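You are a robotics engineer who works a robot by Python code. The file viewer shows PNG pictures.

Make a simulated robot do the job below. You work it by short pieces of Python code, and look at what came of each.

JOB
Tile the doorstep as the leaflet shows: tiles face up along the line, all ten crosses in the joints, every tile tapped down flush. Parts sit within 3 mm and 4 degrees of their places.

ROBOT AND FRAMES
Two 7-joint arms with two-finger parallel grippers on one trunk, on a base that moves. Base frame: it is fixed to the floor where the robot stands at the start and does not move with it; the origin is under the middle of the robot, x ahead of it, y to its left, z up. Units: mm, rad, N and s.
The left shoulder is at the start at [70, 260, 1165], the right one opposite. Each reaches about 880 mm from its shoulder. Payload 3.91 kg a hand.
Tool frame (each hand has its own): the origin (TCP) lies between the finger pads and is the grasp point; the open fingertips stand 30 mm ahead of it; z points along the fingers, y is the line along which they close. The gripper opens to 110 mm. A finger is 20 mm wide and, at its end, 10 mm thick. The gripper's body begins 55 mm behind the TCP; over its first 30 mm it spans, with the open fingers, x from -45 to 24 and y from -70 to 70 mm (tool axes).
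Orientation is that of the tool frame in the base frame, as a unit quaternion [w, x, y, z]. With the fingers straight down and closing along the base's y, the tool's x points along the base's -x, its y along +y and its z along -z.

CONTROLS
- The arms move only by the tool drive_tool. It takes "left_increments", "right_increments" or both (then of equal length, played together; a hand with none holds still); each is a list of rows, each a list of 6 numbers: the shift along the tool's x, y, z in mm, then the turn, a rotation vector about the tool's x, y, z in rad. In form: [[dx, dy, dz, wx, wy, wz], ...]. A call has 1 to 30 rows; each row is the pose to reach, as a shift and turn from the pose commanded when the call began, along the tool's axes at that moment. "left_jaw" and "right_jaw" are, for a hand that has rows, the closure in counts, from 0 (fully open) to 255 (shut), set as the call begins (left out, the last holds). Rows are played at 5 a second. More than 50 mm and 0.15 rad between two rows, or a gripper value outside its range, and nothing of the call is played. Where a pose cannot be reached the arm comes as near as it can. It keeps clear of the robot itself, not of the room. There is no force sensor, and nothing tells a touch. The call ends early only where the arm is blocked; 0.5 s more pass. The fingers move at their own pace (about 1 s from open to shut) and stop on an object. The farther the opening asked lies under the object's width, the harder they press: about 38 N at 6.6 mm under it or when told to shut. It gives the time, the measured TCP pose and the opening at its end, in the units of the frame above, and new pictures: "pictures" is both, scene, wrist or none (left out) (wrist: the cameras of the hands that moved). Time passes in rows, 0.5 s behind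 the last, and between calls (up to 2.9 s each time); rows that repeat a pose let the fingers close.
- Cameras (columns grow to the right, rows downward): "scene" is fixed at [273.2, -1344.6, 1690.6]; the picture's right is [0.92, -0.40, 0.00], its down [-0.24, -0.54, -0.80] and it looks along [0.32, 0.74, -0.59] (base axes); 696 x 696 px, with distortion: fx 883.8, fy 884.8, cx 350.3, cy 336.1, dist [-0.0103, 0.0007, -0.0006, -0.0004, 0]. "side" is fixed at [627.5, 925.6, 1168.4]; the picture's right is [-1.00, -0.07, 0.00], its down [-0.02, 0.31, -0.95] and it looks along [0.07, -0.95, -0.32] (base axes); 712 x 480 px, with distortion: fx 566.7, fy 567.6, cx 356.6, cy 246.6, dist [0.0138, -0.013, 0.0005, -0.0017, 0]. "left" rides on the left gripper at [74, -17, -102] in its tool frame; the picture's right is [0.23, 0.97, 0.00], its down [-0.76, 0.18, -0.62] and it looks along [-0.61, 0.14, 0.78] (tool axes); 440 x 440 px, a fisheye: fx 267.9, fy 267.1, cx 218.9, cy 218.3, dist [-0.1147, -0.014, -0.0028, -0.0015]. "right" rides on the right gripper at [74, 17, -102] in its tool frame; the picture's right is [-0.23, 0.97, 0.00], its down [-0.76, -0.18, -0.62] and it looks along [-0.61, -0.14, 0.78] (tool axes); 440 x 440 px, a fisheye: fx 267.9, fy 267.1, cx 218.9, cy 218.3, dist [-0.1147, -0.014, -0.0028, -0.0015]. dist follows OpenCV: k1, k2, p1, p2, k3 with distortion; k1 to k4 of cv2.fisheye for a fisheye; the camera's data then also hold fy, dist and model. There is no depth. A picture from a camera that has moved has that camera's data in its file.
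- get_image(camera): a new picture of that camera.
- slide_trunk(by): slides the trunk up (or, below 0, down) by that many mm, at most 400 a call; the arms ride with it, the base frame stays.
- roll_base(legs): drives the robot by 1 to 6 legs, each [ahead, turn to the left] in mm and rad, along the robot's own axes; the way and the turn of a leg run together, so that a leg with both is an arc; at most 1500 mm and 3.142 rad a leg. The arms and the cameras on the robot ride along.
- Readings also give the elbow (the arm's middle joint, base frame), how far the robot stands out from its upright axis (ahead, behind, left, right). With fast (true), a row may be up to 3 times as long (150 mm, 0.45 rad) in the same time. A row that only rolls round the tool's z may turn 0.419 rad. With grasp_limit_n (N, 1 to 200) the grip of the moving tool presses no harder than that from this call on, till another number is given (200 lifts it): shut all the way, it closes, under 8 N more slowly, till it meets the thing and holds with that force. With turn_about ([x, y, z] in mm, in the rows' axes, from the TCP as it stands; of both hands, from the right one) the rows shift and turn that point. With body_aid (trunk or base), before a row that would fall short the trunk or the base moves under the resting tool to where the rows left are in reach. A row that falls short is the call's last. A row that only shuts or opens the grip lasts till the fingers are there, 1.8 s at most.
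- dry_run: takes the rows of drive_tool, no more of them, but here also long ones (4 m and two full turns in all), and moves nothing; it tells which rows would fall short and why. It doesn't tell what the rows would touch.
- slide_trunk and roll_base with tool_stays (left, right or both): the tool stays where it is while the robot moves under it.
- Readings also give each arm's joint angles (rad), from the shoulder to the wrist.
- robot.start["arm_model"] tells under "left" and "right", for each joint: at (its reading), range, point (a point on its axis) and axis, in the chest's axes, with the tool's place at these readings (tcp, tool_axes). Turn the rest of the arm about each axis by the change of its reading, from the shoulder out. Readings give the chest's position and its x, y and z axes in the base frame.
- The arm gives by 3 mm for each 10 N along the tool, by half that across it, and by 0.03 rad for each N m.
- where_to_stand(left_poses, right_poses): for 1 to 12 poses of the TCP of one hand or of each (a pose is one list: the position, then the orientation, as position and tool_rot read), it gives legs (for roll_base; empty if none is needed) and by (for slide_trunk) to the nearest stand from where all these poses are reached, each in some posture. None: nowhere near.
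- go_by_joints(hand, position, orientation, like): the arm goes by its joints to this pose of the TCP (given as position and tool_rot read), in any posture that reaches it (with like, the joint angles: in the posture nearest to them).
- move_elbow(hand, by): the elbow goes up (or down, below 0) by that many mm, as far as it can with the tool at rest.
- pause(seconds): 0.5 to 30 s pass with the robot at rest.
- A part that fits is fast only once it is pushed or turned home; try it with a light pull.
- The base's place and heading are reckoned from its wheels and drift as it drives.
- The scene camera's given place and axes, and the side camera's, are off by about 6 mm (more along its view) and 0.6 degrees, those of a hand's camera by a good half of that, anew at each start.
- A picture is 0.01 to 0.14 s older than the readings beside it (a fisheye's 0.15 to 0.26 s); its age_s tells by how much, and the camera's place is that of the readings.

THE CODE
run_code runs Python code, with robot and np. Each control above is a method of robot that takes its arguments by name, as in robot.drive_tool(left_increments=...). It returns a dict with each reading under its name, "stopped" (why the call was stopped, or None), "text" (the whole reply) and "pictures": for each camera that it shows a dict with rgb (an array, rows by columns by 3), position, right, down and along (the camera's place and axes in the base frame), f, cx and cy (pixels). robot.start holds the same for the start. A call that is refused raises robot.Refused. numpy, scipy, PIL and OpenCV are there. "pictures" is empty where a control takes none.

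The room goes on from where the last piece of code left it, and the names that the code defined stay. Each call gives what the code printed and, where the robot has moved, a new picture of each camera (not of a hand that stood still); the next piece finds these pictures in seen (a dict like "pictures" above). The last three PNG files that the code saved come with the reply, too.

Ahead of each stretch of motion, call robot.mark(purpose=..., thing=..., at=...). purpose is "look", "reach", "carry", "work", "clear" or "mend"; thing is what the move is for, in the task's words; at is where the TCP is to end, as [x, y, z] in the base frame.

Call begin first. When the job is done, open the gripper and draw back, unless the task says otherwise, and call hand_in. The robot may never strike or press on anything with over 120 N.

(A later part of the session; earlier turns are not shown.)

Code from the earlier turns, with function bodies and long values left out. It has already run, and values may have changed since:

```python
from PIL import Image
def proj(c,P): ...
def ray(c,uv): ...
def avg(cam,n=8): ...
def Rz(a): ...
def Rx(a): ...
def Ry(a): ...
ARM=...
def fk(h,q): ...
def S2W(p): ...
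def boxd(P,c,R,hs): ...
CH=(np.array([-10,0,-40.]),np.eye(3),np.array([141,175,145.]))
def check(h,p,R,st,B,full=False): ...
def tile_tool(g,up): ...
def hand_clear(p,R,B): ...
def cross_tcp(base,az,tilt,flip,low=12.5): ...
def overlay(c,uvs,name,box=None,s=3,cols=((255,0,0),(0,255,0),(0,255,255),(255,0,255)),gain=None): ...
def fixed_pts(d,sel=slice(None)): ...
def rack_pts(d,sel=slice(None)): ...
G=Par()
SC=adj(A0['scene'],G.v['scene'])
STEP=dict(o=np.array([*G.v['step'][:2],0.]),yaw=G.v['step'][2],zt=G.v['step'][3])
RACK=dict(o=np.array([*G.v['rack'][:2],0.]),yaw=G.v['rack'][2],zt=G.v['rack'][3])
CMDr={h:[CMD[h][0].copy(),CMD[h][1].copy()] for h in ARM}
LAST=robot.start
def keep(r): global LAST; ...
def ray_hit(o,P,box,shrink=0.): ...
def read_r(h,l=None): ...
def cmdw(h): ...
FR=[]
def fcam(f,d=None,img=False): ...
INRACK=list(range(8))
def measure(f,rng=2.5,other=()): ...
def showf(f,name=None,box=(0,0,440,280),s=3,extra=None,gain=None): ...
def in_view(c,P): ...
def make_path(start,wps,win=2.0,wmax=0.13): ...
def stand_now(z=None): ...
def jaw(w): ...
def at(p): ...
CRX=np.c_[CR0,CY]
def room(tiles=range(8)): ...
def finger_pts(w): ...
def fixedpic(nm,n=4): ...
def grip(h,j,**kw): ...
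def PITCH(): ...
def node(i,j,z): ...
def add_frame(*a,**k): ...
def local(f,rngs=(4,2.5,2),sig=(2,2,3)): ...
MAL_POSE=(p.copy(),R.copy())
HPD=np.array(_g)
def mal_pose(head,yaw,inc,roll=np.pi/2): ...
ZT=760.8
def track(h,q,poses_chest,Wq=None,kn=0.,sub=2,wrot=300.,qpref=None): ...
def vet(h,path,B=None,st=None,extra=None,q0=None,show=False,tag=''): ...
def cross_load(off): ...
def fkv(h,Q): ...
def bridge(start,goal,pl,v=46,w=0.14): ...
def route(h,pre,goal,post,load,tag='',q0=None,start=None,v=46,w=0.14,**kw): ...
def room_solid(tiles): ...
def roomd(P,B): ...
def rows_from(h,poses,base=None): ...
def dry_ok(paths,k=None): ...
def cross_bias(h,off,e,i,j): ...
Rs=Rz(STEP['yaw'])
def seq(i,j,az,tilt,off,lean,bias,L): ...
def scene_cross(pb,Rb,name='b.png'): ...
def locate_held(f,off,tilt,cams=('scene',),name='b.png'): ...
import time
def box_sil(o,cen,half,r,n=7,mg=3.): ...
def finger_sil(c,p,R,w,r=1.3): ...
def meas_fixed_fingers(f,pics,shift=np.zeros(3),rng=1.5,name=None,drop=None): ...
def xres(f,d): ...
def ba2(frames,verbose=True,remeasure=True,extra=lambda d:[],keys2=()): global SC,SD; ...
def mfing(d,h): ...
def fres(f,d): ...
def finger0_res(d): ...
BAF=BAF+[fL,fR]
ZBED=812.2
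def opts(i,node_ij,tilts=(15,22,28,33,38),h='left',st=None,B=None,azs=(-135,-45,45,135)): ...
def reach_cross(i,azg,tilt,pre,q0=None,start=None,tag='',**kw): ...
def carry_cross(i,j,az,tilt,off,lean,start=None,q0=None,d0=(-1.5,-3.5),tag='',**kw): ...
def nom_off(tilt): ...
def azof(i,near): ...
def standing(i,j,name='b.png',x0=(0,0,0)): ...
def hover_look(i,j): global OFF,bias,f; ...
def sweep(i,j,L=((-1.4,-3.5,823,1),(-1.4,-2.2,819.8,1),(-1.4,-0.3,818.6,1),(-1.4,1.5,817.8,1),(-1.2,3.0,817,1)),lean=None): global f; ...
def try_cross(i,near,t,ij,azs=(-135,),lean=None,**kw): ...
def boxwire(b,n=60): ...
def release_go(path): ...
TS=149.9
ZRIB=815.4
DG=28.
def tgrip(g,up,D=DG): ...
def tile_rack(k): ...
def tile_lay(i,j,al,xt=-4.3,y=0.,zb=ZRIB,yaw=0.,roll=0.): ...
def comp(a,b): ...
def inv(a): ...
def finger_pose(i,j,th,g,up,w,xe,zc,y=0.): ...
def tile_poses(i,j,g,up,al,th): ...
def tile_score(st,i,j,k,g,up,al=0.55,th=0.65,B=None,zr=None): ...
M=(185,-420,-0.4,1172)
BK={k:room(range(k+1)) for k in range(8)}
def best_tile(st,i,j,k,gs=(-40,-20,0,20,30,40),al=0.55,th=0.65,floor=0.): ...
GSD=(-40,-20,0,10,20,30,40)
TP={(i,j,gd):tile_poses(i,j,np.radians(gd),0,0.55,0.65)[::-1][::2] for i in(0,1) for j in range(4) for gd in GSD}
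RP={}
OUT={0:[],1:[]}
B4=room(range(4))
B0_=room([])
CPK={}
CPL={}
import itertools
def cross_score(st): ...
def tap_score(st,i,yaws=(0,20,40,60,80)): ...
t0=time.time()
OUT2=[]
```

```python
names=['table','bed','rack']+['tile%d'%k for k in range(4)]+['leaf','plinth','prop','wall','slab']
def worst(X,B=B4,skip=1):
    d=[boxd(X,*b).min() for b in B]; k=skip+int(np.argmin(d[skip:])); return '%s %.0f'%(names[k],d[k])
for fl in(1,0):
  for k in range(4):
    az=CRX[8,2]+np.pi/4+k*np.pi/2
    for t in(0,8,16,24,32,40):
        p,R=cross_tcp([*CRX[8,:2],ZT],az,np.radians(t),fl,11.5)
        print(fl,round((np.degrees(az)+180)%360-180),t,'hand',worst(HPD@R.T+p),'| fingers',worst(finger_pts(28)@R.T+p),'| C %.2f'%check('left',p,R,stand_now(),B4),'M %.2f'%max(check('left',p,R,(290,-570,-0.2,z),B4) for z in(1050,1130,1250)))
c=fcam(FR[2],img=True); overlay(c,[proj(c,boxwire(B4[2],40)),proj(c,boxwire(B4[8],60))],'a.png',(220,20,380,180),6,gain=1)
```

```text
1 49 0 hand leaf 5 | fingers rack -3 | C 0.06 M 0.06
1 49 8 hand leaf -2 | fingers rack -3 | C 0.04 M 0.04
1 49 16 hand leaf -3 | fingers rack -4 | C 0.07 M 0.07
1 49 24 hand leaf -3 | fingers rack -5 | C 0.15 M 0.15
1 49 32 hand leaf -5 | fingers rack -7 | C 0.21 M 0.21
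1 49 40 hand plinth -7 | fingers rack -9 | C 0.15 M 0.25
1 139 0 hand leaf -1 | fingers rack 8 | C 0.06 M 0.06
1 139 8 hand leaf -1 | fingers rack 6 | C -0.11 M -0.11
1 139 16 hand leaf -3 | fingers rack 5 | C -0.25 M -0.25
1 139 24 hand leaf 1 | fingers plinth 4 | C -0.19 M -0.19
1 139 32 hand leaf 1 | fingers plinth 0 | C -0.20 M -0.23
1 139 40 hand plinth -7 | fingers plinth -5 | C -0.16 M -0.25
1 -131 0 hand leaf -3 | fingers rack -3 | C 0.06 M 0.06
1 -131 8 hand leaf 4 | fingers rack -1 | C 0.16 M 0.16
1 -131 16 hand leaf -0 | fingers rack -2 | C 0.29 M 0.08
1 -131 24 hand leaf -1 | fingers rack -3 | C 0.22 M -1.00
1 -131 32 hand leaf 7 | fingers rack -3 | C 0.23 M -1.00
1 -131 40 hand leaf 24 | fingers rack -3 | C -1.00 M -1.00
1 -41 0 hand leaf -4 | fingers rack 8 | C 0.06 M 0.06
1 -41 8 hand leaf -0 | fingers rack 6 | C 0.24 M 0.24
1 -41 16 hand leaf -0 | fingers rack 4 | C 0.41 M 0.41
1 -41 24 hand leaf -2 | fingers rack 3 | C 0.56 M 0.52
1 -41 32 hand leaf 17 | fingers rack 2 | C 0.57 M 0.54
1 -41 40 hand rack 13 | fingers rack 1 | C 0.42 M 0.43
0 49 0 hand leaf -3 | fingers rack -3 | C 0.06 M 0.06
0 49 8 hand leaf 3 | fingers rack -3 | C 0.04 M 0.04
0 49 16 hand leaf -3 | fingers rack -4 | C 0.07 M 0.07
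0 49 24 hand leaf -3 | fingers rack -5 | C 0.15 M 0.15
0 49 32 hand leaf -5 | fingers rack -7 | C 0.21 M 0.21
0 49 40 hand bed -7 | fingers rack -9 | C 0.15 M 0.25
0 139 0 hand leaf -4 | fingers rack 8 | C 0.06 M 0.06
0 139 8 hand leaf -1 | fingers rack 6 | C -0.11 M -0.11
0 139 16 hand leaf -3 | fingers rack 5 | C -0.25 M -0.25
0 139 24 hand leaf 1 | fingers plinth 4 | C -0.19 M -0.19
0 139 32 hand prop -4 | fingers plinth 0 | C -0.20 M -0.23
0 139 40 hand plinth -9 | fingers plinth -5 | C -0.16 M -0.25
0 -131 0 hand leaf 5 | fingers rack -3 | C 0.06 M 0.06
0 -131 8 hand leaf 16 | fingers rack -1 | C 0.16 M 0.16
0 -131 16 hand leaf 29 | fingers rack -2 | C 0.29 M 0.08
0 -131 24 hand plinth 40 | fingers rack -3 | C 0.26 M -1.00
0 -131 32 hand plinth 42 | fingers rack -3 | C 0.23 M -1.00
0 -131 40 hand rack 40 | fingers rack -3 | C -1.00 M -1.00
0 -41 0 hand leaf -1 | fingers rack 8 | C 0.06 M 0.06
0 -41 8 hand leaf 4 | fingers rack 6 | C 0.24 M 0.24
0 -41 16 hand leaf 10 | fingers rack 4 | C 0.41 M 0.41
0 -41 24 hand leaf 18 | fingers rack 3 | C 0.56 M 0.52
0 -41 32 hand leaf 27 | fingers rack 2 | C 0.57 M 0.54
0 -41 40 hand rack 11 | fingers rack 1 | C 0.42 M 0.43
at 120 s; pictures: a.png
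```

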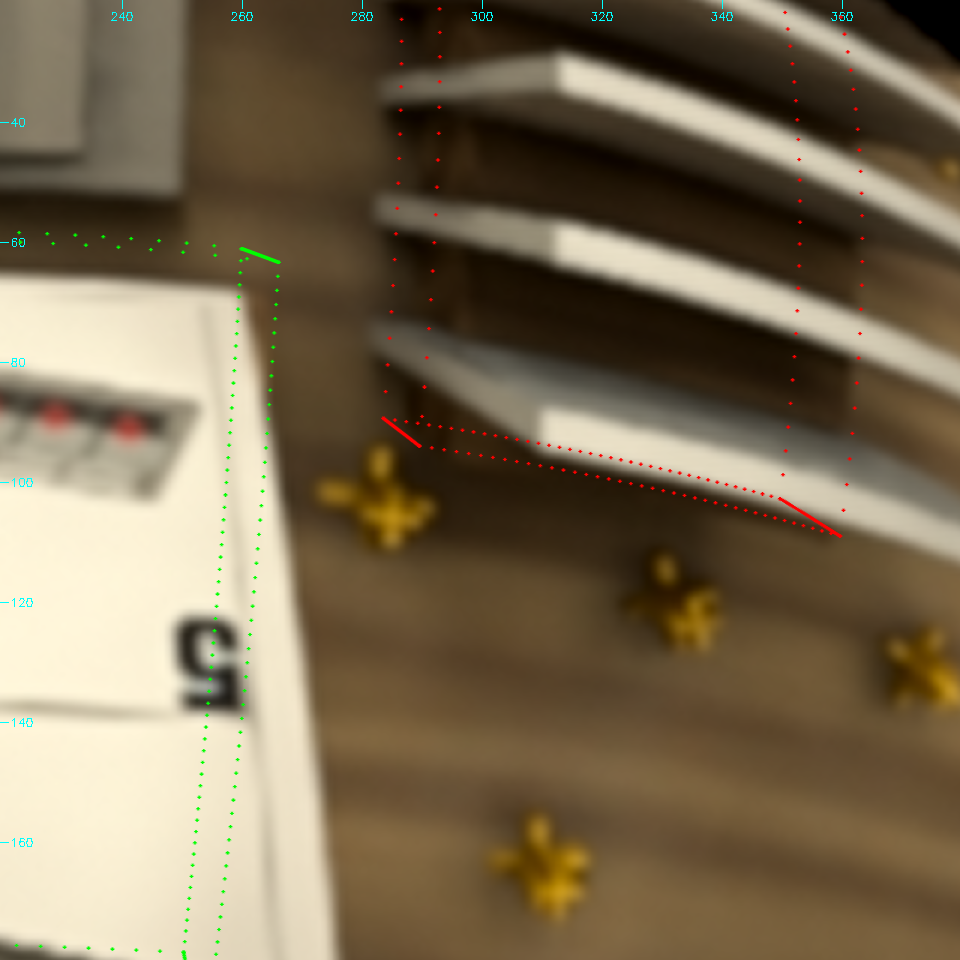

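```python
for t in(30,):
    az=azof(8,-41); CPK[8,t]=[(-41,*cross_tcp([*CRX[8,:2],ZT],az,np.radians(t),1,11.5))]
t0=time.time(); OUT2=[]
for x in(200,245,290,335):
  for y in (-620,-570,-520,-470,-420):
    for hd in(-0.5,-0.35,-0.2,-0.05,0.1):
        st=(x,y,hd,1425); L=[]
        for i,j in((0,0),(0,3),(0,2),(0,1),(1,2),(1,0),(1,3),(1,1)):
            b=best_tile(st,i,j,(7 if i==0 else 3)-j,gs=(40,30,20,0),floor=0.2 if i==0 else 0); L.append((i,j)+b)
            if b[1] is None and i==0: break
        else: OUT2.append([min(l[2] for l in L if l[0]==0),min(l[2] for l in L if l[0]==1),st,sorted(L)])
print(time.time()-t0,len(OUT2))
for o in sorted(OUT2,key=lambda o:-o[0]-0.7*o[1])[:22]:
    st=o[2]; cs=max((cross_score((*st[:3],z))[0],z) for z in(1100,1200)); tp=[max((min(tap_score((*st[:3],z),i))[0],z) for z in(1150,1250,1330)) for i in(0,1)]; ml=max((round(float(check('right',*MAL_POSE,(*st[:3],z),B0_)),2),z) for z in(1100,1200))
    print(o[0],o[1],st,[l[3] for l in o[3]],'cross',cs,'tap',tp,'mallet',ml)
print(time.time()-t0)
```

```text
8.688589096069336 43
0.39 0.35 (335, -570, -0.05, 1425) [40, 30, 30, 20, 40, 30, 30, 30] cross (0.03, 1200) tap [(0.29, 1150), (0.15, 1250)] mallet (0.52, 1200)
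0.37 0.3 (335, -570, -0.2, 1425) [40, 40, 40, 20, 40, 40, 40, 40] cross (0.03, 1200) tap [(0.16, 1150), (0.07, 1250)] mallet (0.52, 1100)
0.32 0.34 (290, -570, -0.2, 1425) [30, 40, 30, 30, 40, 40, 40, 30] cross (0.02, 1100) tap [(0.17, 1150), (0.17, 1150)] mallet (0.27, 1100)
0.37 0.25 (245, -520, -0.35, 1425) [40, 40, 40, 40, 40, 40, 40, 40] cross (0.06, 1200) tap [(0.16, 1150), (0.18, 1150)] mallet (-1.0, 1200)
0.26 0.38 (335, -570, 0.1, 1425) [30, 30, 20, 0, 40, 20, 20, 20] cross (0.1, 1100) tap [(0.3, 1250), (0.15, 1250)] mallet (0.52, 1200)
0.37 0.21 (290, -570, -0.35, 1425) [40, 40, 30, 30, 40, 40, 40, 30] cross (-1.0, 1200) tap [(0.05, 1150), (0.05, 1150)] mallet (0.01, 1100)
0.37 0.19 (200, -470, -0.5, 1425) [40, 30, 30, 40, 40, 40, 40, 40] cross (0.14, 1200) tap [(0.11, 1150), (0.15, 1250)] mallet (-1.0, 1200)
0.34 0.23 (335, -620, -0.2, 1425) [40, 40, 30, 20, 40, 40, 40, 20] cross (-1.0, 1200) tap [(0.04, 1150), (-0.05, 1250)] mallet (0.52, 1100)
0.36 0.2 (290, -520, -0.35, 1425) [40, 40, 40, 40, 40, 40, 40, 40] cross (0.06, 1200) tap [(0.18, 1150), (0.11, 1250)] mallet (0.01, 1100)
0.35 0.21 (290, -520, -0.2, 1425) [40, 30, 30, 20, 40, 30, 30, 40] cross (0.14, 1200) tap [(0.29, 1150), (0.2, 1250)] mallet (0.27, 1100)
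0.35 0.18 (245, -520, -0.5, 1425) [40, 40, 30, 40, 40, 40, 40, 40] cross (0.01, 1200) tap [(0.02, 1150), (0.05, 1150)] mallet (-1.0, 1200)
0.2 0.37 (290, -570, -0.05, 1425) [30, 30, 30, 30, 40, 30, 30, 30] cross (0.05, 1100) tap [(0.29, 1150), (0.19, 1250)] mallet (0.52, 1100)
0.24 0.31 (335, -620, -0.05, 1425) [40, 40, 30, 20, 40, 40, 40, 20] cross (-1.0, 1200) tap [(0.16, 1150), (0.05, 1250)] mallet (0.52, 1200)
0.29 0.22 (290, -520, -0.05, 1425) [40, 30, 20, 20, 40, 30, 20, 30] cross (0.15, 1200) tap [(0.3, 1250), (0.29, 1250)] mallet (0.52, 1100)
0.32 0.17 (335, -520, -0.2, 1425) [40, 30, 30, 30, 40, 30, 40, 40] cross (0.04, 1200) tap [(0.27, 1150), (0.17, 1250)] mallet (0.52, 1100)
0.33 0.14 (335, -520, -0.35, 1425) [40, 40, 40, 30, 40, 40, 40, 40] cross (0.05, 1200) tap [(0.18, 1150), (0.14, 1330)] mallet (0.3, 1100)
0.26 0.24 (245, -520, -0.2, 1425) [40, 30, 30, 0, 40, 30, 30, 30] cross (0.1, 1100) tap [(0.3, 1150), (0.3, 1150)] mallet (-0.02, 1100)
0.28 0.21 (335, -520, -0.05, 1425) [40, 30, 0, 20, 40, 30, 30, 30] cross (0.14, 1200) tap [(0.3, 1250), (0.22, 1330)] mallet (0.52, 1200)
0.3 0.15 (335, -620, -0.35, 1425) [40, 40, 30, 30, 40, 40, 40, 20] cross (-1.0, 1200) tap [(-0.34, 1250), (-0.15, 1330)] mallet (0.27, 1100)
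0.3 0.15 (335, -570, -0.35, 1425) [40, 40, 40, 30, 40, 40, 40, 30] cross (-1.0, 1200) tap [(0.06, 1150), (0.0, 1330)] mallet (0.3, 1100)
0.32 0.12 (245, -470, -0.5, 1425) [40, 40, 40, 40, 40, 40, 40, 40] cross (0.1, 1200) tap [(0.15, 1150), (0.15, 1330)] mallet (-1.0, 1200)
0.24 0.23 (335, -520, 0.1, 1425) [40, 20, 0, 0, 40, 20, 20, 20] cross (0.14, 1200) tap [(0.3, 1330), (0.28, 1330)] mallet (0.52, 1200)
29.457699298858643
at 120 s; pictures: none, as the robot has not moved
```

```python
sC=G.v['st1']
for d,dh in ((0,0),(0,-0.2),(0,-0.4),(0,-0.6),(100,0),(100,-0.3),(100,-0.6),(200,0),(200,-0.3),(200,-0.6),(300,0),(300,-0.3),(300,-0.6)):
  for z in(1425,):
    st=(sC[0]-d*np.cos(sC[2]),sC[1]-d*np.sin(sC[2]),sC[2]+dh,z)
    print(d,dh,z,[best_tile(st,i,j,(7 if i==0 else 3)-j,gs=(40,30,20,10,0,-20,-40)) for i in(0,1) for j in range(4)])
for z in(1100,1170,1250,1320): print(z,cross_score((*sC,z)),[tap_score((*sC,z),i) for i in(0,1)])
```

```text
0 0 1425 [(0.0, None), (0.12, 40), (0.3, 20), (0.4, 0), (0.0, None), (0.02, 40), (0.2, 20), (0.2, 0)]
0 -0.2 1425 [(0.0, None), (0.27, 40), (0.36, 20), (0.4, 10), (0.0, None), (0.1, 40), (0.17, 30), (0.18, 0)]
0 -0.4 1425 [(0.05, 40), (0.32, 40), (0.43, 30), (0.37, 30), (0.0, None), (0.06, 40), (0.2, 40), (0.17, 40)]
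0 -0.6 1425 [(0.17, 40), (0.31, 40), (0.4, 30), (0.25, 40), (0.0, None), (0.02, 40), (0.18, 40), (0.15, 40)]
100 0 1425 [(0.0, None), (0.17, 40), (0.3, 20), (0.39, 0), (0.0, None), (0.08, 40), (0.23, 20), (0.35, 0)]
100 -0.3 1425 [(0.12, 40), (0.39, 40), (0.41, 30), (0.46, 20), (0.0, None), (0.19, 40), (0.28, 30), (0.25, 10)]
100 -0.6 1425 [(0.32, 30), (0.44, 40), (0.51, 40), (0.36, 40), (0.03, 40), (0.18, 40), (0.32, 40), (0.23, 40)]
200 0 1425 [(0.0, None), (0.13, 20), (0.33, 0), (0.42, 0), (0.0, None), (0.11, 40), (0.3, 20), (0.37, 10)]
200 -0.3 1425 [(0.16, 40), (0.38, 40), (0.49, 20), (0.51, 20), (0.02, 40), (0.28, 40), (0.32, 30), (0.44, 10)]
200 -0.6 1425 [(0.37, 20), (0.52, 40), (0.56, 30), (0.44, 10), (0.2, 40), (0.31, 40), (0.43, 40), (0.33, 40)]
300 0 1425 [(0.0, None), (0.0, None), (0.0, None), (0.05, 10), (0.0, None), (0.16, 40), (0.3, 10), (0.37, 10)]
300 -0.3 1425 [(0.0, None), (0.0, None), (0.16, 20), (0.39, 20), (0.11, 40), (0.37, 40), (0.38, 30), (0.48, 10)]
300 -0.6 1425 [(0.0, None), (0.14, 20), (0.36, 20), (0.52, 30), (0.33, 30), (0.45, 40), (0.53, 40), (0.42, 30)]
1100 (-1.0, [(3, 0, -1.0, 38, -7, 135), (4, 1, 0.33, 38, -64, -135), (5, 2, 0.2, 38, 28, -135), (6, 3, 0.05, 22, -20, 135), (8, 4, -1.0, 38, 0, 135)]) [[(0.5, 60), (0.3, 80), (0.3, 80), (0.3, 80)], [(0.39, 60), (0.14, 80), (-1.0, 80), (-0.59, 0)]]
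1170 (-1.0, [(8, 0, -1.0, 38, 0, 135), (3, 1, 0.33, 38, -7, -135), (4, 2, 0.3, 38, -64, -135), (5, 3, 0.05, 38, 28, -135), (6, 4, 0.07, 38, -20, 135)]) [[(0.5, 60), (0.3, 80), (0.3, 80), (0.3, 80)], [(0.5, 60), (0.25, 80), (0.05, 80), (0.11, 80)]]
1250 (-1.0, [(8, 0, -1.0, 38, 0, 135), (3, 1, 0.33, 38, -7, -135), (4, 2, 0.47, 38, -64, -135), (5, 3, 0.23, 38, 28, -135), (6, 4, 0.2, 38, -20, -135)]) [[(0.5, 60), (0.3, 80), (0.3, 80), (0.3, 80)], [(0.5, 60), (0.3, 80), (0.25, 80), (0.3, 80)]]
1320 (-1.0, [(8, 0, -1.0, 38, 0, 135), (4, 1, 0.29, 38, -64, -135), (3, 2, 0.6, 38, -7, -135), (5, 3, 0.4, 38, 28, -135), (6, 4, 0.25, 22, -20, 135)]) [[(0.5, 60), (0.3, 80), (0.35, 0), (0.3, 80)], [(0.53, 20), (0.33, 40), (0.44, 0), (0.47, 20)]]
at 120 s; pictures: none, as the robot has not moved
```

```python
for b in ((290,-520,-0.2),(280,-530,-0.12),(300,-545,-0.12),(260,-500,-0.25)):
    print(b); print('  tiles',[best_tile((*b,1425),i,j,(7 if i==0 else 3)-j,gs=(45,40,35,30,25,20,10,0) if False else (40,30,20,10,0)) for i in(0,1) for j in range(4)])
    for z in(1170,1240,1300): print('  ',z,cross_score((*b,z)),[[t[0] for t in tap_score((*b,z),i,(0,20,35,50,65,80))] for i in(0,1)],'mal %.2f'%check('right',*MAL_POSE,(*b,z),B0_))
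```

```text
(290, -520, -0.2)
  tiles [(0.35, 40), (0.55, 30), (0.5, 30), (0.48, 20), (0.21, 40), (0.48, 30), (0.44, 30), (0.38, 40)]
   1170 (0.09, [(8, 0, 0.4, 30, -41, -135), (4, 1, 0.17, 16, -154, -135), (3, 2, 0.09, 38, -7, -135), (5, 3, 0.15, 38, 28, -135), (6, 4, 0.14, 38, -20, -45)]) [[0.51, 0.3, 0.3, 0.29], [0.37, 0.19, 0.28, 0.08]] mal 0.12
   1240 (0.11, [(8, 0, 0.4, 30, -41, -135), (3, 1, 0.37, 16, 83, -135), (5, 2, 0.22, 38, 28, -135), (6, 3, 0.21, 38, -20, -135), (4, 4, 0.11, 16, -154, -45)]) [[0.51, 0.3, 0.3, 0.23], [0.5, 0.3, 0.3, 0.21]] mal -1.00
   1300 (-1.0, [(4, 0, -1.0, 38, 0, -135), (3, 1, 0.32, 22, 83, -135), (5, 2, 0.03, 38, 28, -135), (6, 3, 0.02, 30, -20, 135), (8, 4, 0.26, 30, -41, -45)]) [[0.51, 0.35, 0.3, 0.14], [0.51, 0.34, 0.41, 0.14]] mal -1.00
(280, -530, -0.12)
  tiles [(0.33, 40), (0.54, 30), (0.52, 30), (0.52, 10), (0.25, 40), (0.49, 30), (0.49, 30), (0.44, 30)]
   1170 (0.15, [(4, 0, 0.15, 16, -154, -135), (8, 1, 0.35, 30, -41, -135), (3, 2, 0.18, 38, -7, -135), (5, 3, 0.23, 38, 28, -135), (6, 4, 0.18, 38, -20, 135)]) [[0.51, 0.3, 0.3, 0.3], [0.32, 0.16, 0.26, 0.23]] mal 0.19
   1240 (0.0, [(8, 0, 0.32, 30, -41, -135), (3, 1, 0.33, 16, 83, -135), (4, 2, 0.0, 16, -154, -135), (5, 3, 0.1, 38, 28, -135), (6, 4, 0.09, 38, -20, -45)]) [[0.51, 0.3, 0.3, 0.27], [0.48, 0.3, 0.3, 0.25]] mal -0.01
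   1300 (-1.0, [(3, 0, 0.25, 22, 83, -135), (4, 1, -1.0, 38, 0, -135), (5, 2, -1.0, 38, 118, -135), (6, 3, -1.0, 38, 160, 135), (8, 4, 0.14, 30, -41, -45)]) [[0.51, 0.36, 0.3, 0.18], [0.5, 0.37, 0.36, 0.18]] mal -1.00
(300, -545, -0.12)
  tiles [(0.38, 40), (0.54, 30), (0.52, 30), (0.52, 10), (0.28, 40), (0.52, 30), (0.49, 30), (0.42, 30)]
   1170 (0.12, [(8, 0, 0.37, 30, -41, -135), (4, 1, 0.14, 16, -154, -135), (5, 2, 0.12, 38, 28, -135), (6, 3, 0.17, 38, -20, -135), (3, 4, 0.13, 30, 83, -45)]) [[0.5, 0.3, 0.3, 0.29], [0.24, 0.11, 0.23, 0.09]] mal 0.32
   1240 (-0.01, [(8, 0, 0.35, 30, -41, -135), (3, 1, 0.32, 22, 83, -135), (4, 2, -0.01, 16, -154, -135), (5, 3, 0.11, 38, 28, -135), (6, 4, 0.1, 38, -20, -45)]) [[0.51, 0.3, 0.3, 0.23], [0.41, 0.28, 0.3, 0.2]] mal 0.11
   1300 (-1.0, [(3, 0, 0.21, 22, 83, -135), (4, 1, -1.0, 38, 0, -135), (5, 2, -1.0, 38, 118, -135), (6, 3, -1.0, 38, 160, 135), (8, 4, 0.16, 30, -41, -45)]) [[0.51, 0.37, 0.3, 0.14], [0.5, 0.42, 0.36, 0.13]] mal -1.00
(260, -500, -0.25)
  tiles [(0.33, 40), (0.58, 30), (0.51, 30), (0.5, 20), (0.17, 40), (0.44, 30), (0.45, 30), (0.38, 40)]
   1170 (0.13, [(8, 0, 0.43, 30, -41, -135), (4, 1, 0.13, 30, -64, -135), (3, 2, 0.15, 38, -7, -135), (5, 3, 0.18, 38, 28, -135), (6, 4, 0.15, 38, -20, 135)]) [[0.51, 0.3, 0.3, 0.29], [0.5, 0.3, 0.3, 0.25]] mal -1.00
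   1240 (0.12, [(8, 0, 0.42, 30, -41, -135), (3, 1, 0.44, 16, 83, -135), (4, 2, 0.12, 16, -154, -135), (5, 3, 0.21, 38, 28, -135), (6, 4, 0.2, 38, -20, -45)]) [[0.51, 0.3, 0.3, 0.23], [0.5, 0.3, 0.3, 0.24]] mal -1.00
   1300 (-1.0, [(3, 0, 0.32, 22, 83, -135), (4, 1, -1.0, 38, 0, -135), (5, 2, 0.02, 38, 28, -135), (6, 3, 0.01, 30, -20, 135), (8, 4, 0.24, 30, -41, -45)]) [[0.51, 0.35, 0.3, 0.14], [0.51, 0.3, 0.38, 0.16]] mal -1.00
at 120 s; pictures: none, as the robot has not moved
```

```python
S1=(285,-528,-0.15,1425)
def arm_caps(h,q,st):
    Rc=Rz(st[2]); pc=np.array([st[0],st[1],st[3]]); p,R,P,A=fk(h,q); sg=1 if h=='left' else -1; S=np.array([69.8,260.1*sg,0])
    L=[(np.array([40,120*sg,0.]),S,75),(S,P[3],68),(P[3],P[4],60),(P[4],P[5],55),(P[5],p-R[:,2]*60,62)]
    return [(Rc@a+pc,Rc@b+pc,r) for a,b,r in L]
def seg_dist(a,b,c,d):
    t=np.linspace(0,1,25)[:,None]; X=c+(d-c)*t; u=b-a; s=np.clip((X-a)@u/(u@u),0,1); return np.linalg.norm(a+s[:,None]*u-X,axis=1).min()
def vis_map(st,qs,cam=None):
    cam=(cam or SC)['position']; caps=sum([arm_caps(h,q,st) for h,q in qs.items()],[]); ch=(np.array([st[0],st[1],st[3]])+Rz(st[2])@CH[0],Rz(st[2]),CH[2]); out=[]
    for i in range(3):
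        out.append([(-1 if ray_hit(cam,node(i,j,820)[None],ch)[0] else round(min(seg_dist(cam,node(i,j,820),a,b)-r for a,b,r in caps))) for j in range(4,-1,-1)])
    return np.array(out)
qR0=np.array(LAST['right_joint angles']); pr,Rr,_,_=fk('right',qR0); print(pr)
qR1=track('right',qR0,[(pr-[0,0,25*k],Rr) for k in range(1,11)]); print(qR1[0][-1],qR1[1][-1])
print('now',vis_map(stand_now(),{'right':qR0}));print('ride',vis_map(S1,{'right':qR0})); print('stay',vis_map(S1,{'right':qR1[0][-1]}))
def legs_end(s,legs,n=1):
    x,y,h=s; out=[]
    for a,t in legs:
        for k in range(n):
            a_,t_=a/n,t/n; c=a_*np.sinc(t_/2/np.pi); x+=c*np.cos(h+t_/2); y+=c*np.sin(h+t_/2); h+=t_; out.append((x,y,h))
    return np.array(out)
from scipy.optimize import fsolve
sol=fsolve(lambda v:legs_end(sC,[(v[0],0.35),(0,v[1]),(v[2],S1[2]-sC[2]-0.35-v[1])])[-1][:2].tolist()+[0] if False else np.r_[legs_end(sC,[(v[0],0.35),(0,-1.2),(v[1],S1[2]-sC[2]+0.85)])[-1][:2]-S1[:2]],[-250,300]); LEGS=[(sol[0],0.35),(0,-1.2),(sol[1],S1[2]-sC[2]+0.85)]; print(LEGS); print(legs_end(sC,LEGS,4))
c=fixedpic('side',2)
for u,v in((553,300),(612,300),(575,100),(628,100)): 
    d=ray(c,[u,v])[0]; print(u,v,[ (Rz(-sC[2])@(c['position']+d*(yy-c['position'][1])/d[1]-[sC[0],sC[1],0])).round() for yy in(-250,-330)])
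```

```text
[ 243.96 -548.91 -193.86]
[ 0.77  1.34 -2.56  1.38  1.45  0.68 -0.16] [70.38  0.22]
now [[101 133 162 174 142]
 [ 17  49  84 113  65]
 [ -1  -1   0  32  43]]
ride [[ 74  89 102 112  79]
 [ 32  49  65  80  49]
 [ -1   6  24  41  51]]
stay [[ 38  45  53  61  70]
 [ -9  -2   5  12  20]
 [ -1 -55 -49 -43 -37]]
[(np.float64(-299.7054937239171), 0.35), (0, -1.2), (np.float64(324.8905094884894), np.float64(0.8305463354832266))]
[[ 241.73 -339.19   -0.04]
 [ 166.83 -339.24    0.04]
 [  92.22 -345.84    0.13]
 [  18.47 -358.93    0.22]
 [  18.47 -358.93   -0.08]
 [  18.47 -358.93   -0.38]
 [  18.47 -358.93   -0.68]
 [  18.47 -358.93   -0.98]
 [  70.33 -421.25   -0.77]
 [ 133.92 -471.54   -0.57]
 [ 206.52 -507.64   -0.36]
 [ 285.   -528.     -0.15]]
553 300 [array([-55.,  89., 657.]), array([-68.,   7., 622.])]
612 300 [array([-180.,   73.,  661.]), array([-201.,  -11.,  626.])]
575 100 [array([ -52.,   90., 1084.]), array([ -64.,    7., 1078.])]
628 100 [array([-152.,   77., 1084.]), array([-171.,   -7., 1079.])]
at 120 s; pictures: none, as the robot has not moved
```

```python
def slide(by):
    z0=LAST['chest position'][2]; r=robot.slide_trunk(by=by)
    for h in ARM: CMDr[h][0]=CMDr[h][0]+[0,0,by]
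    keep(r); print(r['stopped'],'chest',z0,'->',r['chest position'][2],r['trunk travel left (down, up)'],[read_r(h)[0]-CMDr[h][0] for h in ARM]); return r
robot.mark(purpose='clear',thing='cross',at=at(cmdw('left')[0]+[0,0,245]))
grip('left',jaw(34)); r=slide(245); print(r['text'])
standing(0,4)
f=add_frame('left',avg('left',6),LAST['left_grip_width']); local(f); showf(f,'a.png',(0,0,440,440),2.4)
```

```text
left t 121.0 err [-0.88 -1.74  0.01] mrad [ 2.93  4.52 -0.23] w 34.2 q [1.587, 1.031, -1.873, 2.201, -1.185, 0.075, -2.587] chest z 1176.1
None chest 1176.1 -> 1423.2 [-930.0, 10.0] [array([-1.39, -0.31, -3.29]), array([-1.37,  1.23, -3.34])]
t: 124.4
left_position: [707.4, -96.4, 1095.7]
left_tool_rot: [-0.128, -0.407, 0.903, -0.055]
left_grip_width: 34.3
left_joint angles: [1.599, 1.03, -1.901, 2.197, -1.168, 0.073, -2.592]
left_elbow: [667.8, 167.4, 1420.5]
right_position: [469.6, -934.8, 1226.0]
right_tool_rot: [-0.642, 0.659, -0.297, 0.257]
right_grip_width: 21.9
right_joint angles: [0.782, 1.819, -2.157, 1.682, 1.388, 1.058, 0.096]
right_elbow: [226.9, -986.2, 1457.4]
trunk travel left (down, up): [-930.0, 10.0]
robot x, y, heading: [302.0, -356.8, -0.135]
stands out: [459.0, 284.0, 642.0, 754.0]
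chest position: [303.3, -357.1, 1423.2]
chest axes: [[0.9905, -0.1372, 0.0001], [0.1372, 0.9905, 0.0002], [-0.0001, -0.0002, 1.0]]
cross at node (0, 4) [0.44 0.94] yaw -1.0 rms 6.8
local [ 0.12 -0.59 -0.8 ] [1.16 2.49 0.33] sd [0.58 0.5  0.36] rms 0.54 n 224
at 124 s; pictures: scene, right, left, side, b.png, a.png
```

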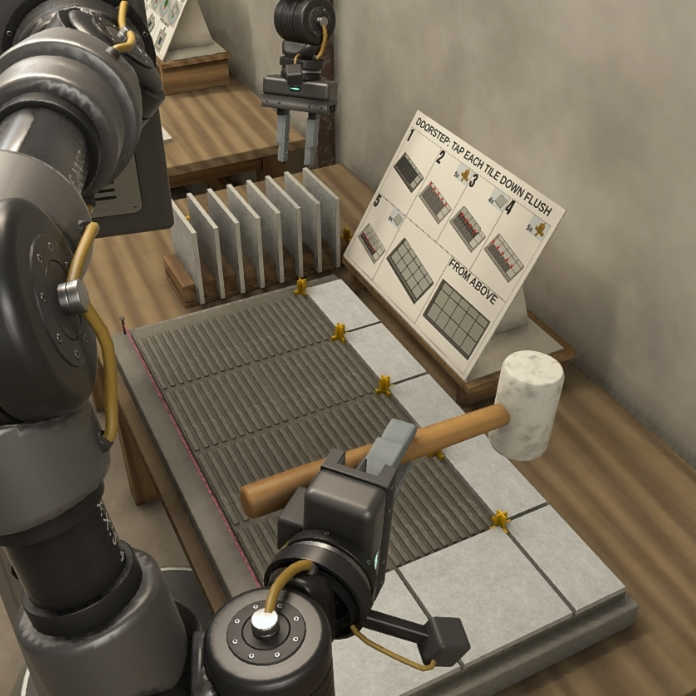

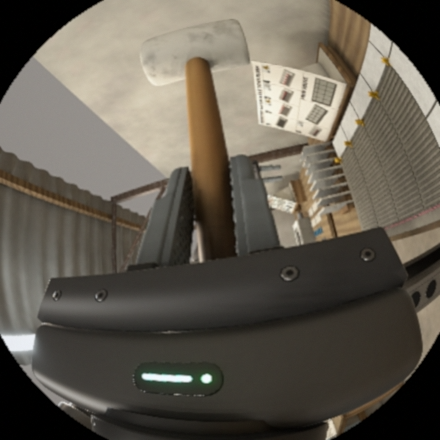

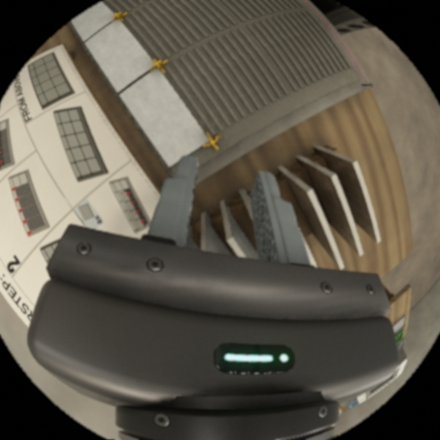

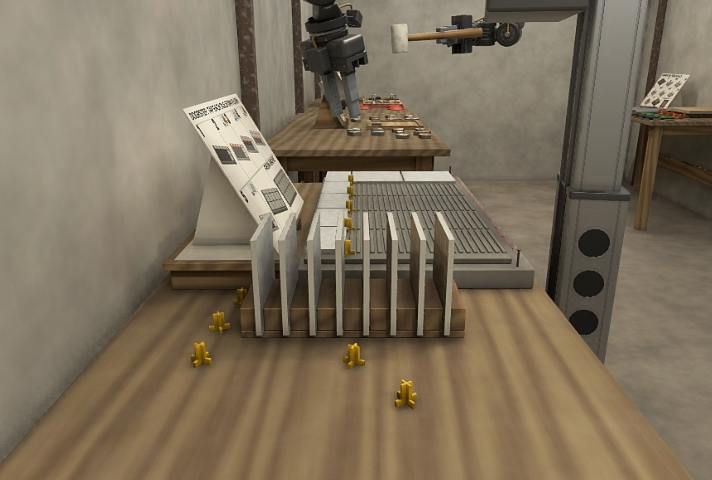

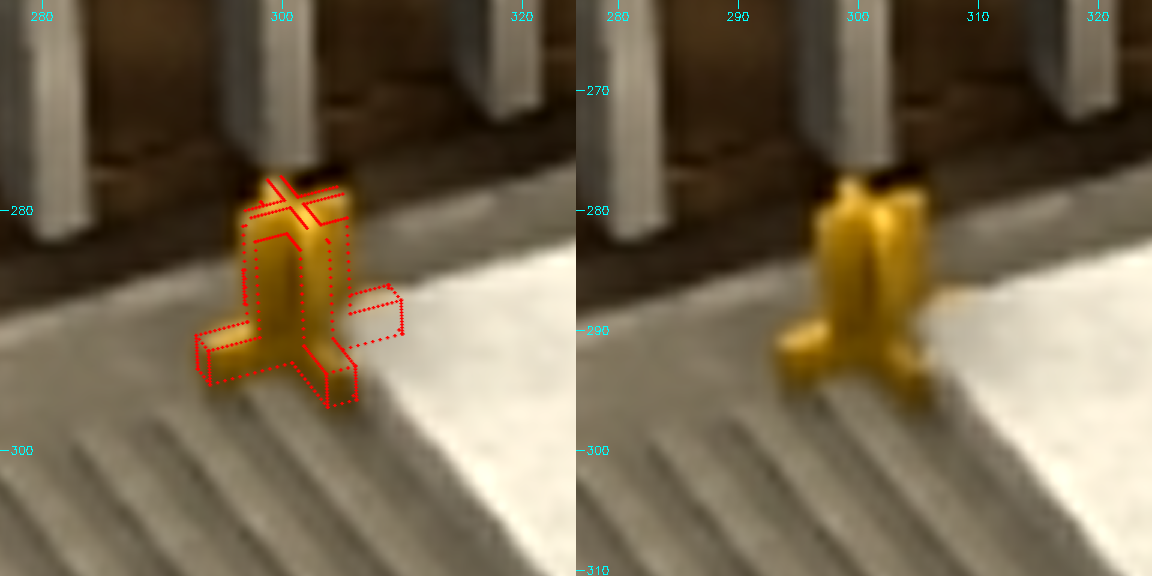

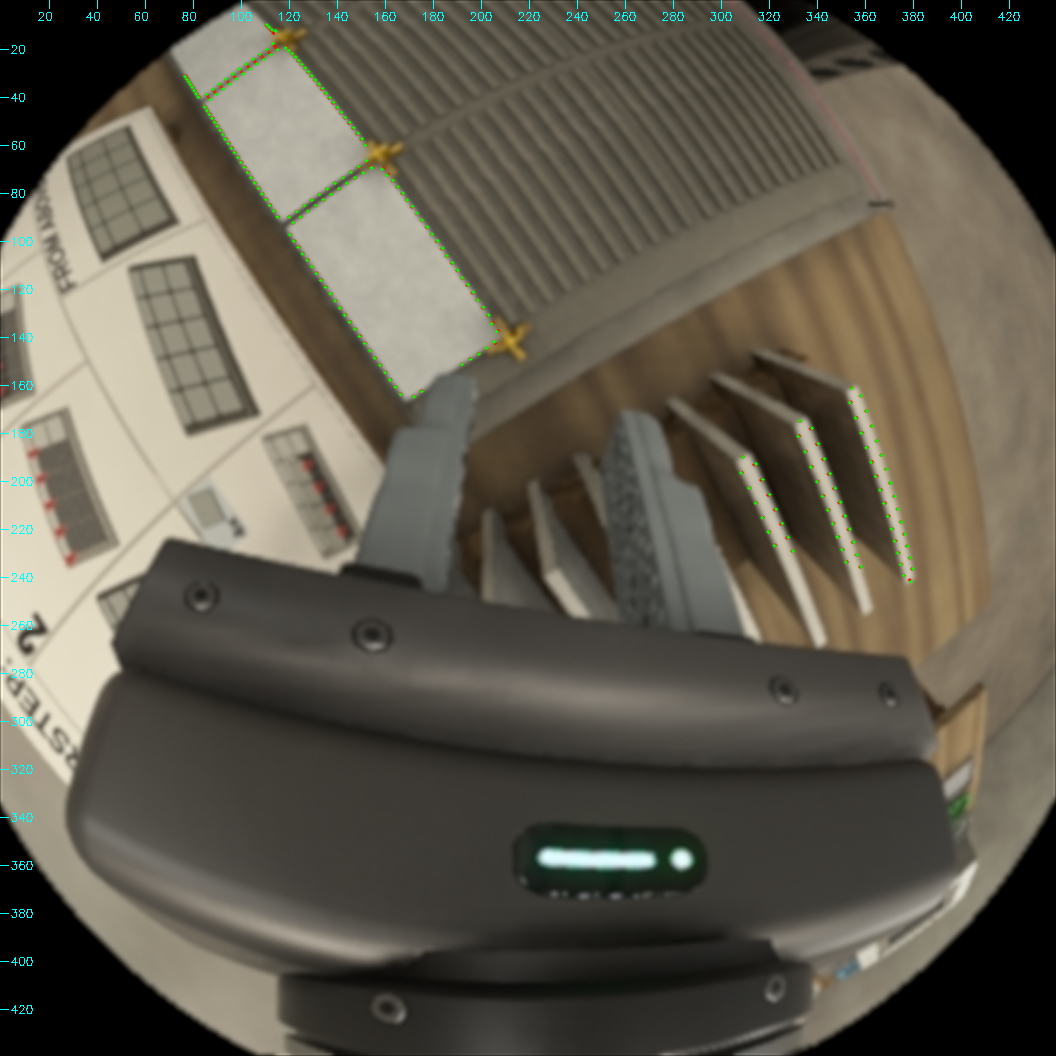

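```python
BAF.append(f); fprev=f
robot.mark(purpose='reach',thing='tile',at=at(Rz(S1[2])@CMDr['left'][0]+[S1[0],S1[1],0]))
o_before=np.array(LAST['robot x, y, heading'])
r=robot.roll_base(legs=[[float(a),float(t)] for a,t in LEGS]); STAND=2; keep(r); print(r['text'])
o_after=np.array(r['robot x, y, heading']); sC=G.v['st1']
d=Rz(sC[2]-o_before[2])[:2,:2]@(o_after[:2]-o_before[:2]); guess=np.r_[sC[:2]+d,sC[2]+o_after[2]-o_before[2]]; print('guess',guess)
G.add('st2',guess,[30,30,0.05])
f=add_frame('left',avg('left',6),LAST['left_grip_width']); c=fcam(f,img=True); P=np.vstack([fixed_pts(G.v),rack_pts(G.v)]); overlay(c,[proj(c,P[in_view(c,P)])],'a.png',None,2.4)
```

```text
t: 132.2
left_position: [679.8, -279.9, 1097.4]
left_tool_rot: [-0.127, -0.404, 0.904, -0.054]
left_grip_width: 34.3
left_joint angles: [1.62, 1.03, -1.909, 2.206, -1.168, 0.084, -2.581]
left_elbow: [645.0, -15.4, 1420.1]
right_position: [439.9, -1117.9, 1226.8]
right_tool_rot: [-0.641, 0.658, -0.298, 0.258]
right_grip_width: 21.9
right_joint angles: [0.747, 1.824, -2.128, 1.688, 1.401, 1.054, 0.106]
right_elbow: [196.0, -1167.8, 1457.8]
trunk travel left (down, up): [-928.0, 12.0]
robot x, y, heading: [274.0, -538.4, -0.137]
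stands out: [457.0, 284.0, 641.0, 755.0]
chest position: [274.8, -540.3, 1417.3]
chest axes: [[0.9902, -0.1393, 0.0003], [0.1393, 0.9902, 0.0005], [-0.0004, -0.0005, 1.0]]
guess [ 289.16 -527.4    -0.13]
at 132 s; pictures: scene, right, left, side, a.png
```

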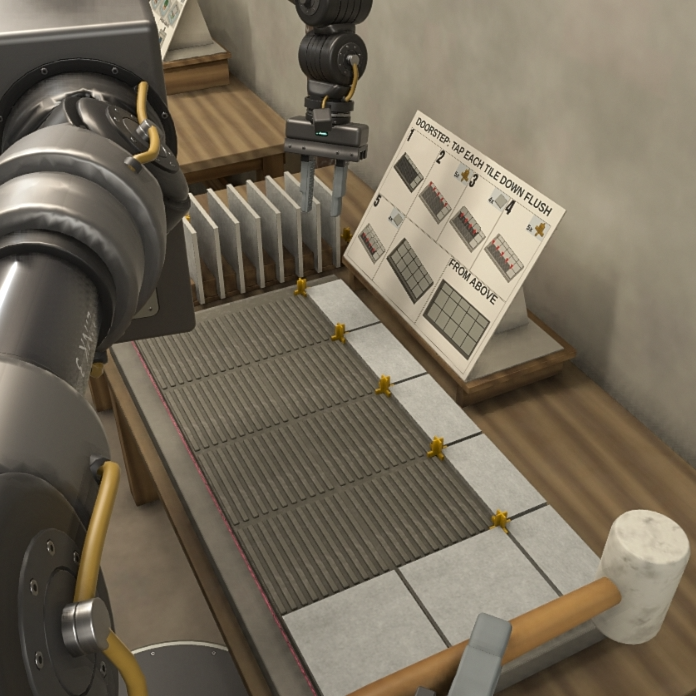

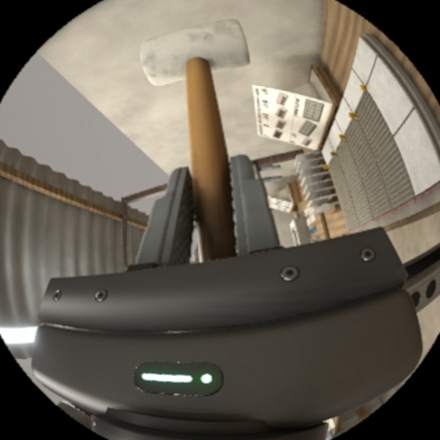

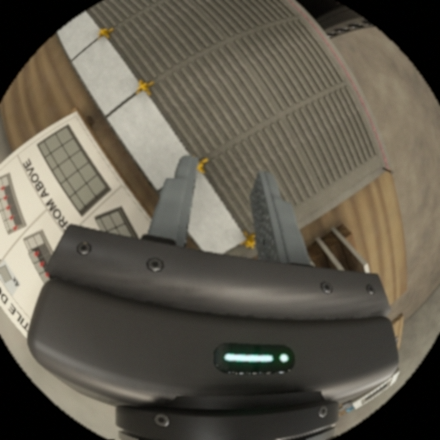

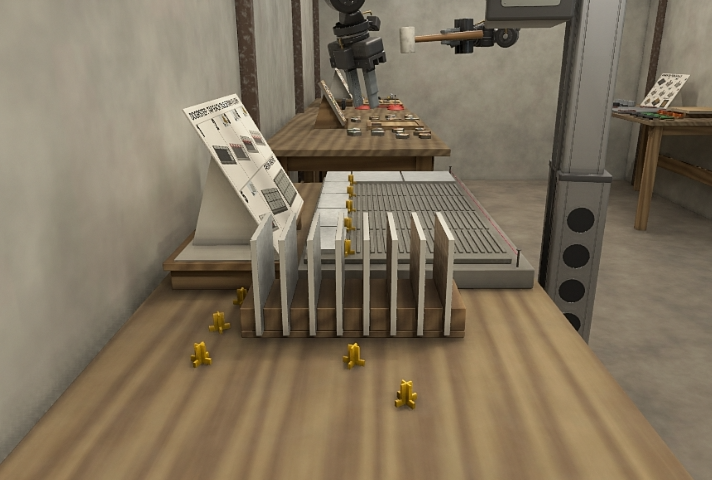

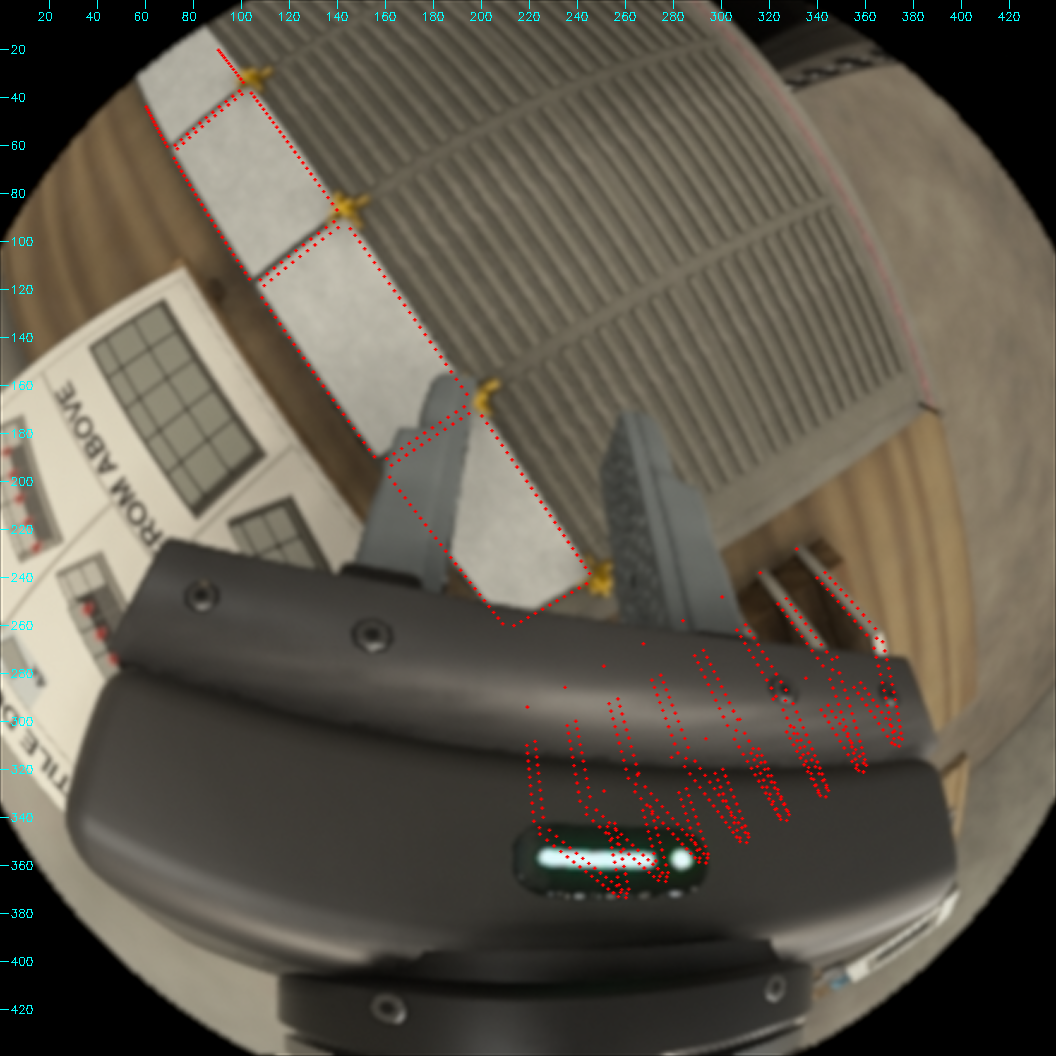

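```python
fl2=f; fr2=add_frame('right',avg('right',6),22.6)
for rg in(5,3,2):
    measure(fl2,rg); G.solve(lambda d:fres(fl2,d),['st2',fl2['key']]); print(G.v['st2'],G.rms,fl2['E'][0].sum())
for rg in(3,2):
    measure(fr2,rg); measure(fl2,2); G.solve(lambda d:fres(fl2,d)+fres(fr2,d),['st2',fl2['key'],fr2['key']]); print(G.v['st2'],G.v['st2'][2]*1000,G.rms,fr2['E'][0].sum())
BAF+=[fl2,fr2]; ba2(BAF,keys2=['fdep'],verbose=False)
with np.printoptions(precision=4):
    for k in('dim','rack','mleft','z0','st1','st2',fl2['key'],fr2['key']): print(k,G.v[k],G.sd[k])
Image.fromarray(np.hstack([showf(fl2,None,(0,0,440,300),2),showf(fr2,None,(260,0,440,300),2)])).save('a.png')
```

```text
[ 292.15 -524.59   -0.13] 0.7760165179870853 170
[ 292.18 -524.64   -0.13] 0.6130886035339181 170
[ 292.18 -524.64   -0.13] 0.6110483738418373 170
[ 291.7  -522.93   -0.13] -129.7708438483591 0.8217859182307706 497
[ 291.66 -522.62   -0.13] -130.1032235935812 0.764474910367836 497
dim [155.3477 149.8034  74.6676   8.316    0.0856] [0.1088 0.1103 0.0672 0.044  0.1474]
rack [549.2533  84.8236   0.0695 922.0942  40.0629] [0.1924 0.5975 0.0006 0.2215 0.0314]
mleft [ 2.7885 -3.2874 -7.4034  0.0087 -0.0004 -0.0008] [0.3846 0.2371 0.3131 0.0011 0.0014 0.0012]
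z0 [0.6142] [0.575]
st1 [ 316.4183 -345.4407   -0.1306] [0.5687 0.7052 0.001 ]
st2 [ 291.5815 -522.2644   -0.1305] [0.7582 0.9491 0.0013]
f49 [-0.3288 -0.7819 -1.3059  0.0034  0.0026 -0.0015] [0.4702 0.4543 0.4388 0.0013 0.0014 0.0011]
f50 [-1.6419  0.5887 -2.3847 -0.0012  0.0053  0.0003] [0.4702 0.4543 0.4252 0.0009 0.0011 0.001 ]
at 132 s; pictures: a.png
```

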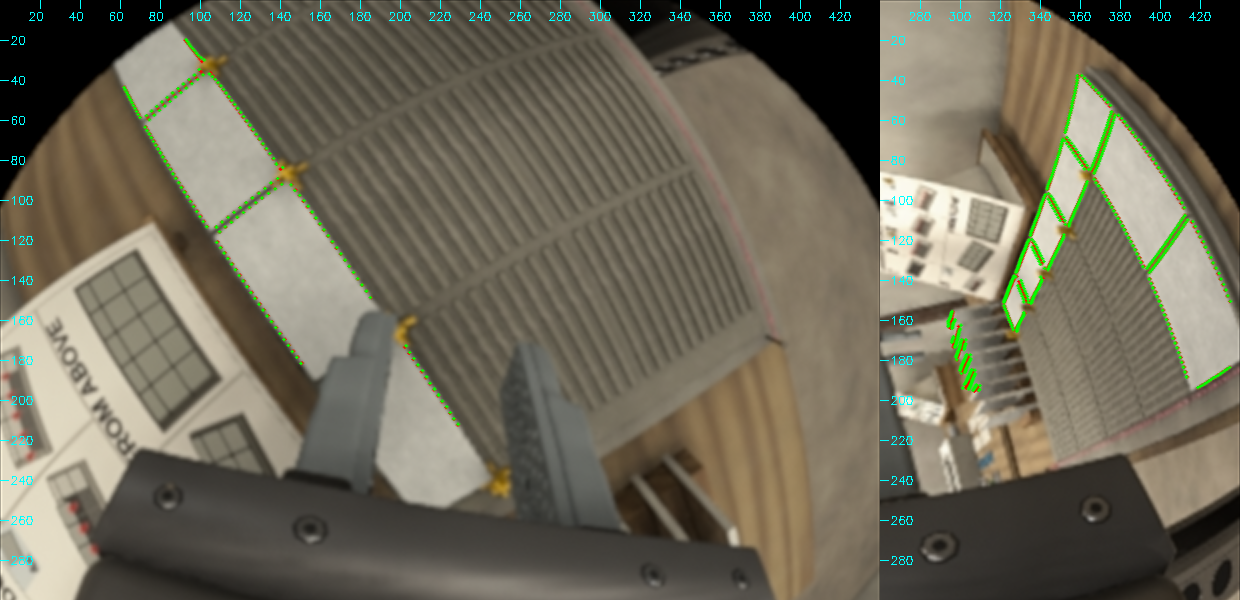

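```python
BAF=[b for b in BAF if b is not fr2]; ba2(BAF,keys2=['fdep'],verbose=False); print(G.v['st2'],G.v['dim'],G.v['rack'])
RACK.update(o=np.array([*G.v['rack'][:2],0.]),yaw=G.v['rack'][2],zt=G.v['rack'][3])
TCL=np.array([[x,y,z] for x in np.linspace(-75,75,7) for y in np.linspace(-75,75,7) for z in(-4,4)])
def tile_load(gp,dense=False):
    P=TCL if dense else np.array([[x,y,0] for x in(-75,0,75) for y in(-75,0,75)],float); return (P-gp[0])@gp[1]
def local_chest(p,R,st=None):
    st=st or stand_now(); Rc=Rz(st[2]); return (p-[st[0],st[1],st[3]])@Rc,Rc.T@R
def qtrack(h,q,path,st=None): return track(h,q,[local_chest(p,R,st) for p,R in path])
def reach_tile(k,g,up,pre,q0=None,start=None,tag='',**kw):
    pg,Rg=comp(tile_rack(k),tgrip(g,up)); return route('left',pre,(pg+[0,0,85],Rg),[(pg+[0,0,52],Rg,24)],finger_pts(26),tag=tag,q0=q0,start=start,**kw)+(pg,Rg)
def carry_tile(k,i,j,gp,al,start=None,q0=None,tag='',zh=843.,xt=-4.3,lift=168,**kw):
    p0,R0=start or cmdw('left'); ph,Rh=comp(tile_lay(i,j,al,xt=xt,zb=zh),gp); tiles=[t for t in INRACK if t!=k and (t<k)]
    return route('left',[(p0+[0,0,15],R0,14),(p0+[0,0,45],R0,28),(p0+[0,0,lift],R0,46)],(ph+[0,0,45],Rh),[(ph,Rh,20)],tile_load(gp),tag=tag,q0=q0,start=(p0,R0),tiles=tiles,B=room(tiles),**kw)
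RES={}
def try_tile(k,i,j,gd,up,pre,al=0.55,th=0.65,**kw):
    g=np.radians(gd); gp=tgrip(g,up); path,Q,pg,Rg=reach_tile(k,g,up,pre,tag='tile %d g%d up%d reach '%(k,gd,up),**kw); RES[k,gd,up]=(path,Q)
    if path is None: return
    qg=qtrack('left',Q[-1],make_path(path[-1],[(pg,Rg,20)]))[0][-1]
    path2,Q2=carry_tile(k,i,j,gp,al,start=(pg,Rg),q0=qg,tag='    carry ')
    if path2 is None: return
    P=tile_poses(i,j,g,up,al,th); vet('left',make_path(path2[-1],[(*P[1],15),(*P[2],15)]),q0=Q2[-1],tag='    lay ',B=room(range(k)))
t0=time.time()
for gd,up_ in((40,0),(40,1),(32,0),(32,1)): try_tile(7,0,0,gd,up_,[])
print(time.time()-t0)
```

```text
[ 292.3  -524.1    -0.13] [155.22 149.69  74.59   8.31   0.08] [549.41  84.16   0.07 922.08  40.03]
tile 7 g40 up0 reach cost 0.23 left 33 rows: joint margin 0.17@29, chest 159@32, arm-room 84@32, hand-room 51@21, load-room 19@32, miss 0.0 mm 0.000 rad end q [ 1.23  0.91 -1.92  1.03 -1.22 -0.52  0.46] max dq 0.11
    carry cost 0.70 left 38 rows: joint margin 0.03@5, chest 44@37, arm-room 60@0, hand-room 19@0, load-room -15@1, miss 0.0 mm 0.000 rad end q [-0.06  0.17 -1.23  1.72  0.65 -0.38  1.97] max dq 0.13
    lay left 6 rows: joint margin 0.57@2, chest 42@2, arm-room 103@3, hand-room 38@5, load-room 99@0, miss 0.0 mm 0.000 rad end q [-0.09  0.18 -1.23  1.65  0.6  -0.37  2.08] max dq 0.04
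tile 7 g40 up1 reach cost 0.11 left 14 rows: joint margin 0.25@6, chest 156@13, arm-room 84@13, hand-room 35@13, load-room 19@13, miss 0.0 mm 0.000 rad end q [ 1.35  0.87 -2.21  1.07 -1.14 -0.38 -2.57] max dq 0.11
    carry cost 0.74 left 39 rows: joint margin 0.10@5, chest 49@38, arm-room 60@0, hand-room 10@0, load-room -15@1, miss 0.0 mm 0.000 rad end q [ 0.07  0.21 -1.44  1.7   0.8  -0.44 -1.07] max dq 0.11
    lay left 6 rows: joint margin 0.60@2, chest 47@2, arm-room 103@3, hand-room 39@5, load-room 99@0, miss 0.0 mm 0.000 rad end q [ 0.04  0.21 -1.43  1.63  0.74 -0.43 -0.95] max dq 0.04
tile 7 g32 up0 reach cost 0.21 left 33 rows: joint margin 0.22@28, chest 164@32, arm-room 93@32, hand-room 55@21, load-room 20@32, miss 0.0 mm 0.000 rad end q [ 1.25  0.98 -1.88  1.06 -1.17 -0.41  0.37] max dq 0.10
    carry cost 0.77 left 39 rows: joint margin 0.04@5, chest 19@35, arm-room 69@0, hand-room 28@0, load-room -15@1, miss 0.0 mm 0.000 rad end q [-0.22  0.03 -1.06  1.71  0.67 -0.36  1.73] max dq 0.13
    lay left 6 rows: joint margin 0.42@5, chest 19@5, arm-room 112@3, hand-room 44@5, load-room 99@0, miss 0.0 mm 0.000 rad end q [-0.24  0.02 -1.04  1.64  0.63 -0.37  1.82] max dq 0.04
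tile 7 g32 up1 reach cost 0.10 left 13 rows: joint margin 0.26@5, chest 162@12, arm-room 93@12, hand-room 46@12, load-room 20@12, miss 0.0 mm 0.000 rad end q [ 1.37  0.94 -2.18  1.09 -1.08 -0.28 -2.66] max dq 0.11
    carry cost 0.80 left 37 rows: joint margin 0.15@5, chest 28@34, arm-room 69@0, hand-room 22@0, load-room -15@0, miss 0.0 mm 0.000 rad end q [-0.1   0.08 -1.24  1.69  0.83 -0.42 -1.32] max dq 0.13
    lay left 6 rows: joint margin 0.48@3, chest 28@3, arm-room 112@3, hand-room 44@5, load-room 99@0, miss 0.0 mm 0.000 rad end q [-0.12  0.08 -1.23  1.62  0.78 -0.43 -1.21] max dq 0.04
11.976871252059937
at 132 s; pictures: none, as the robot has not moved
```

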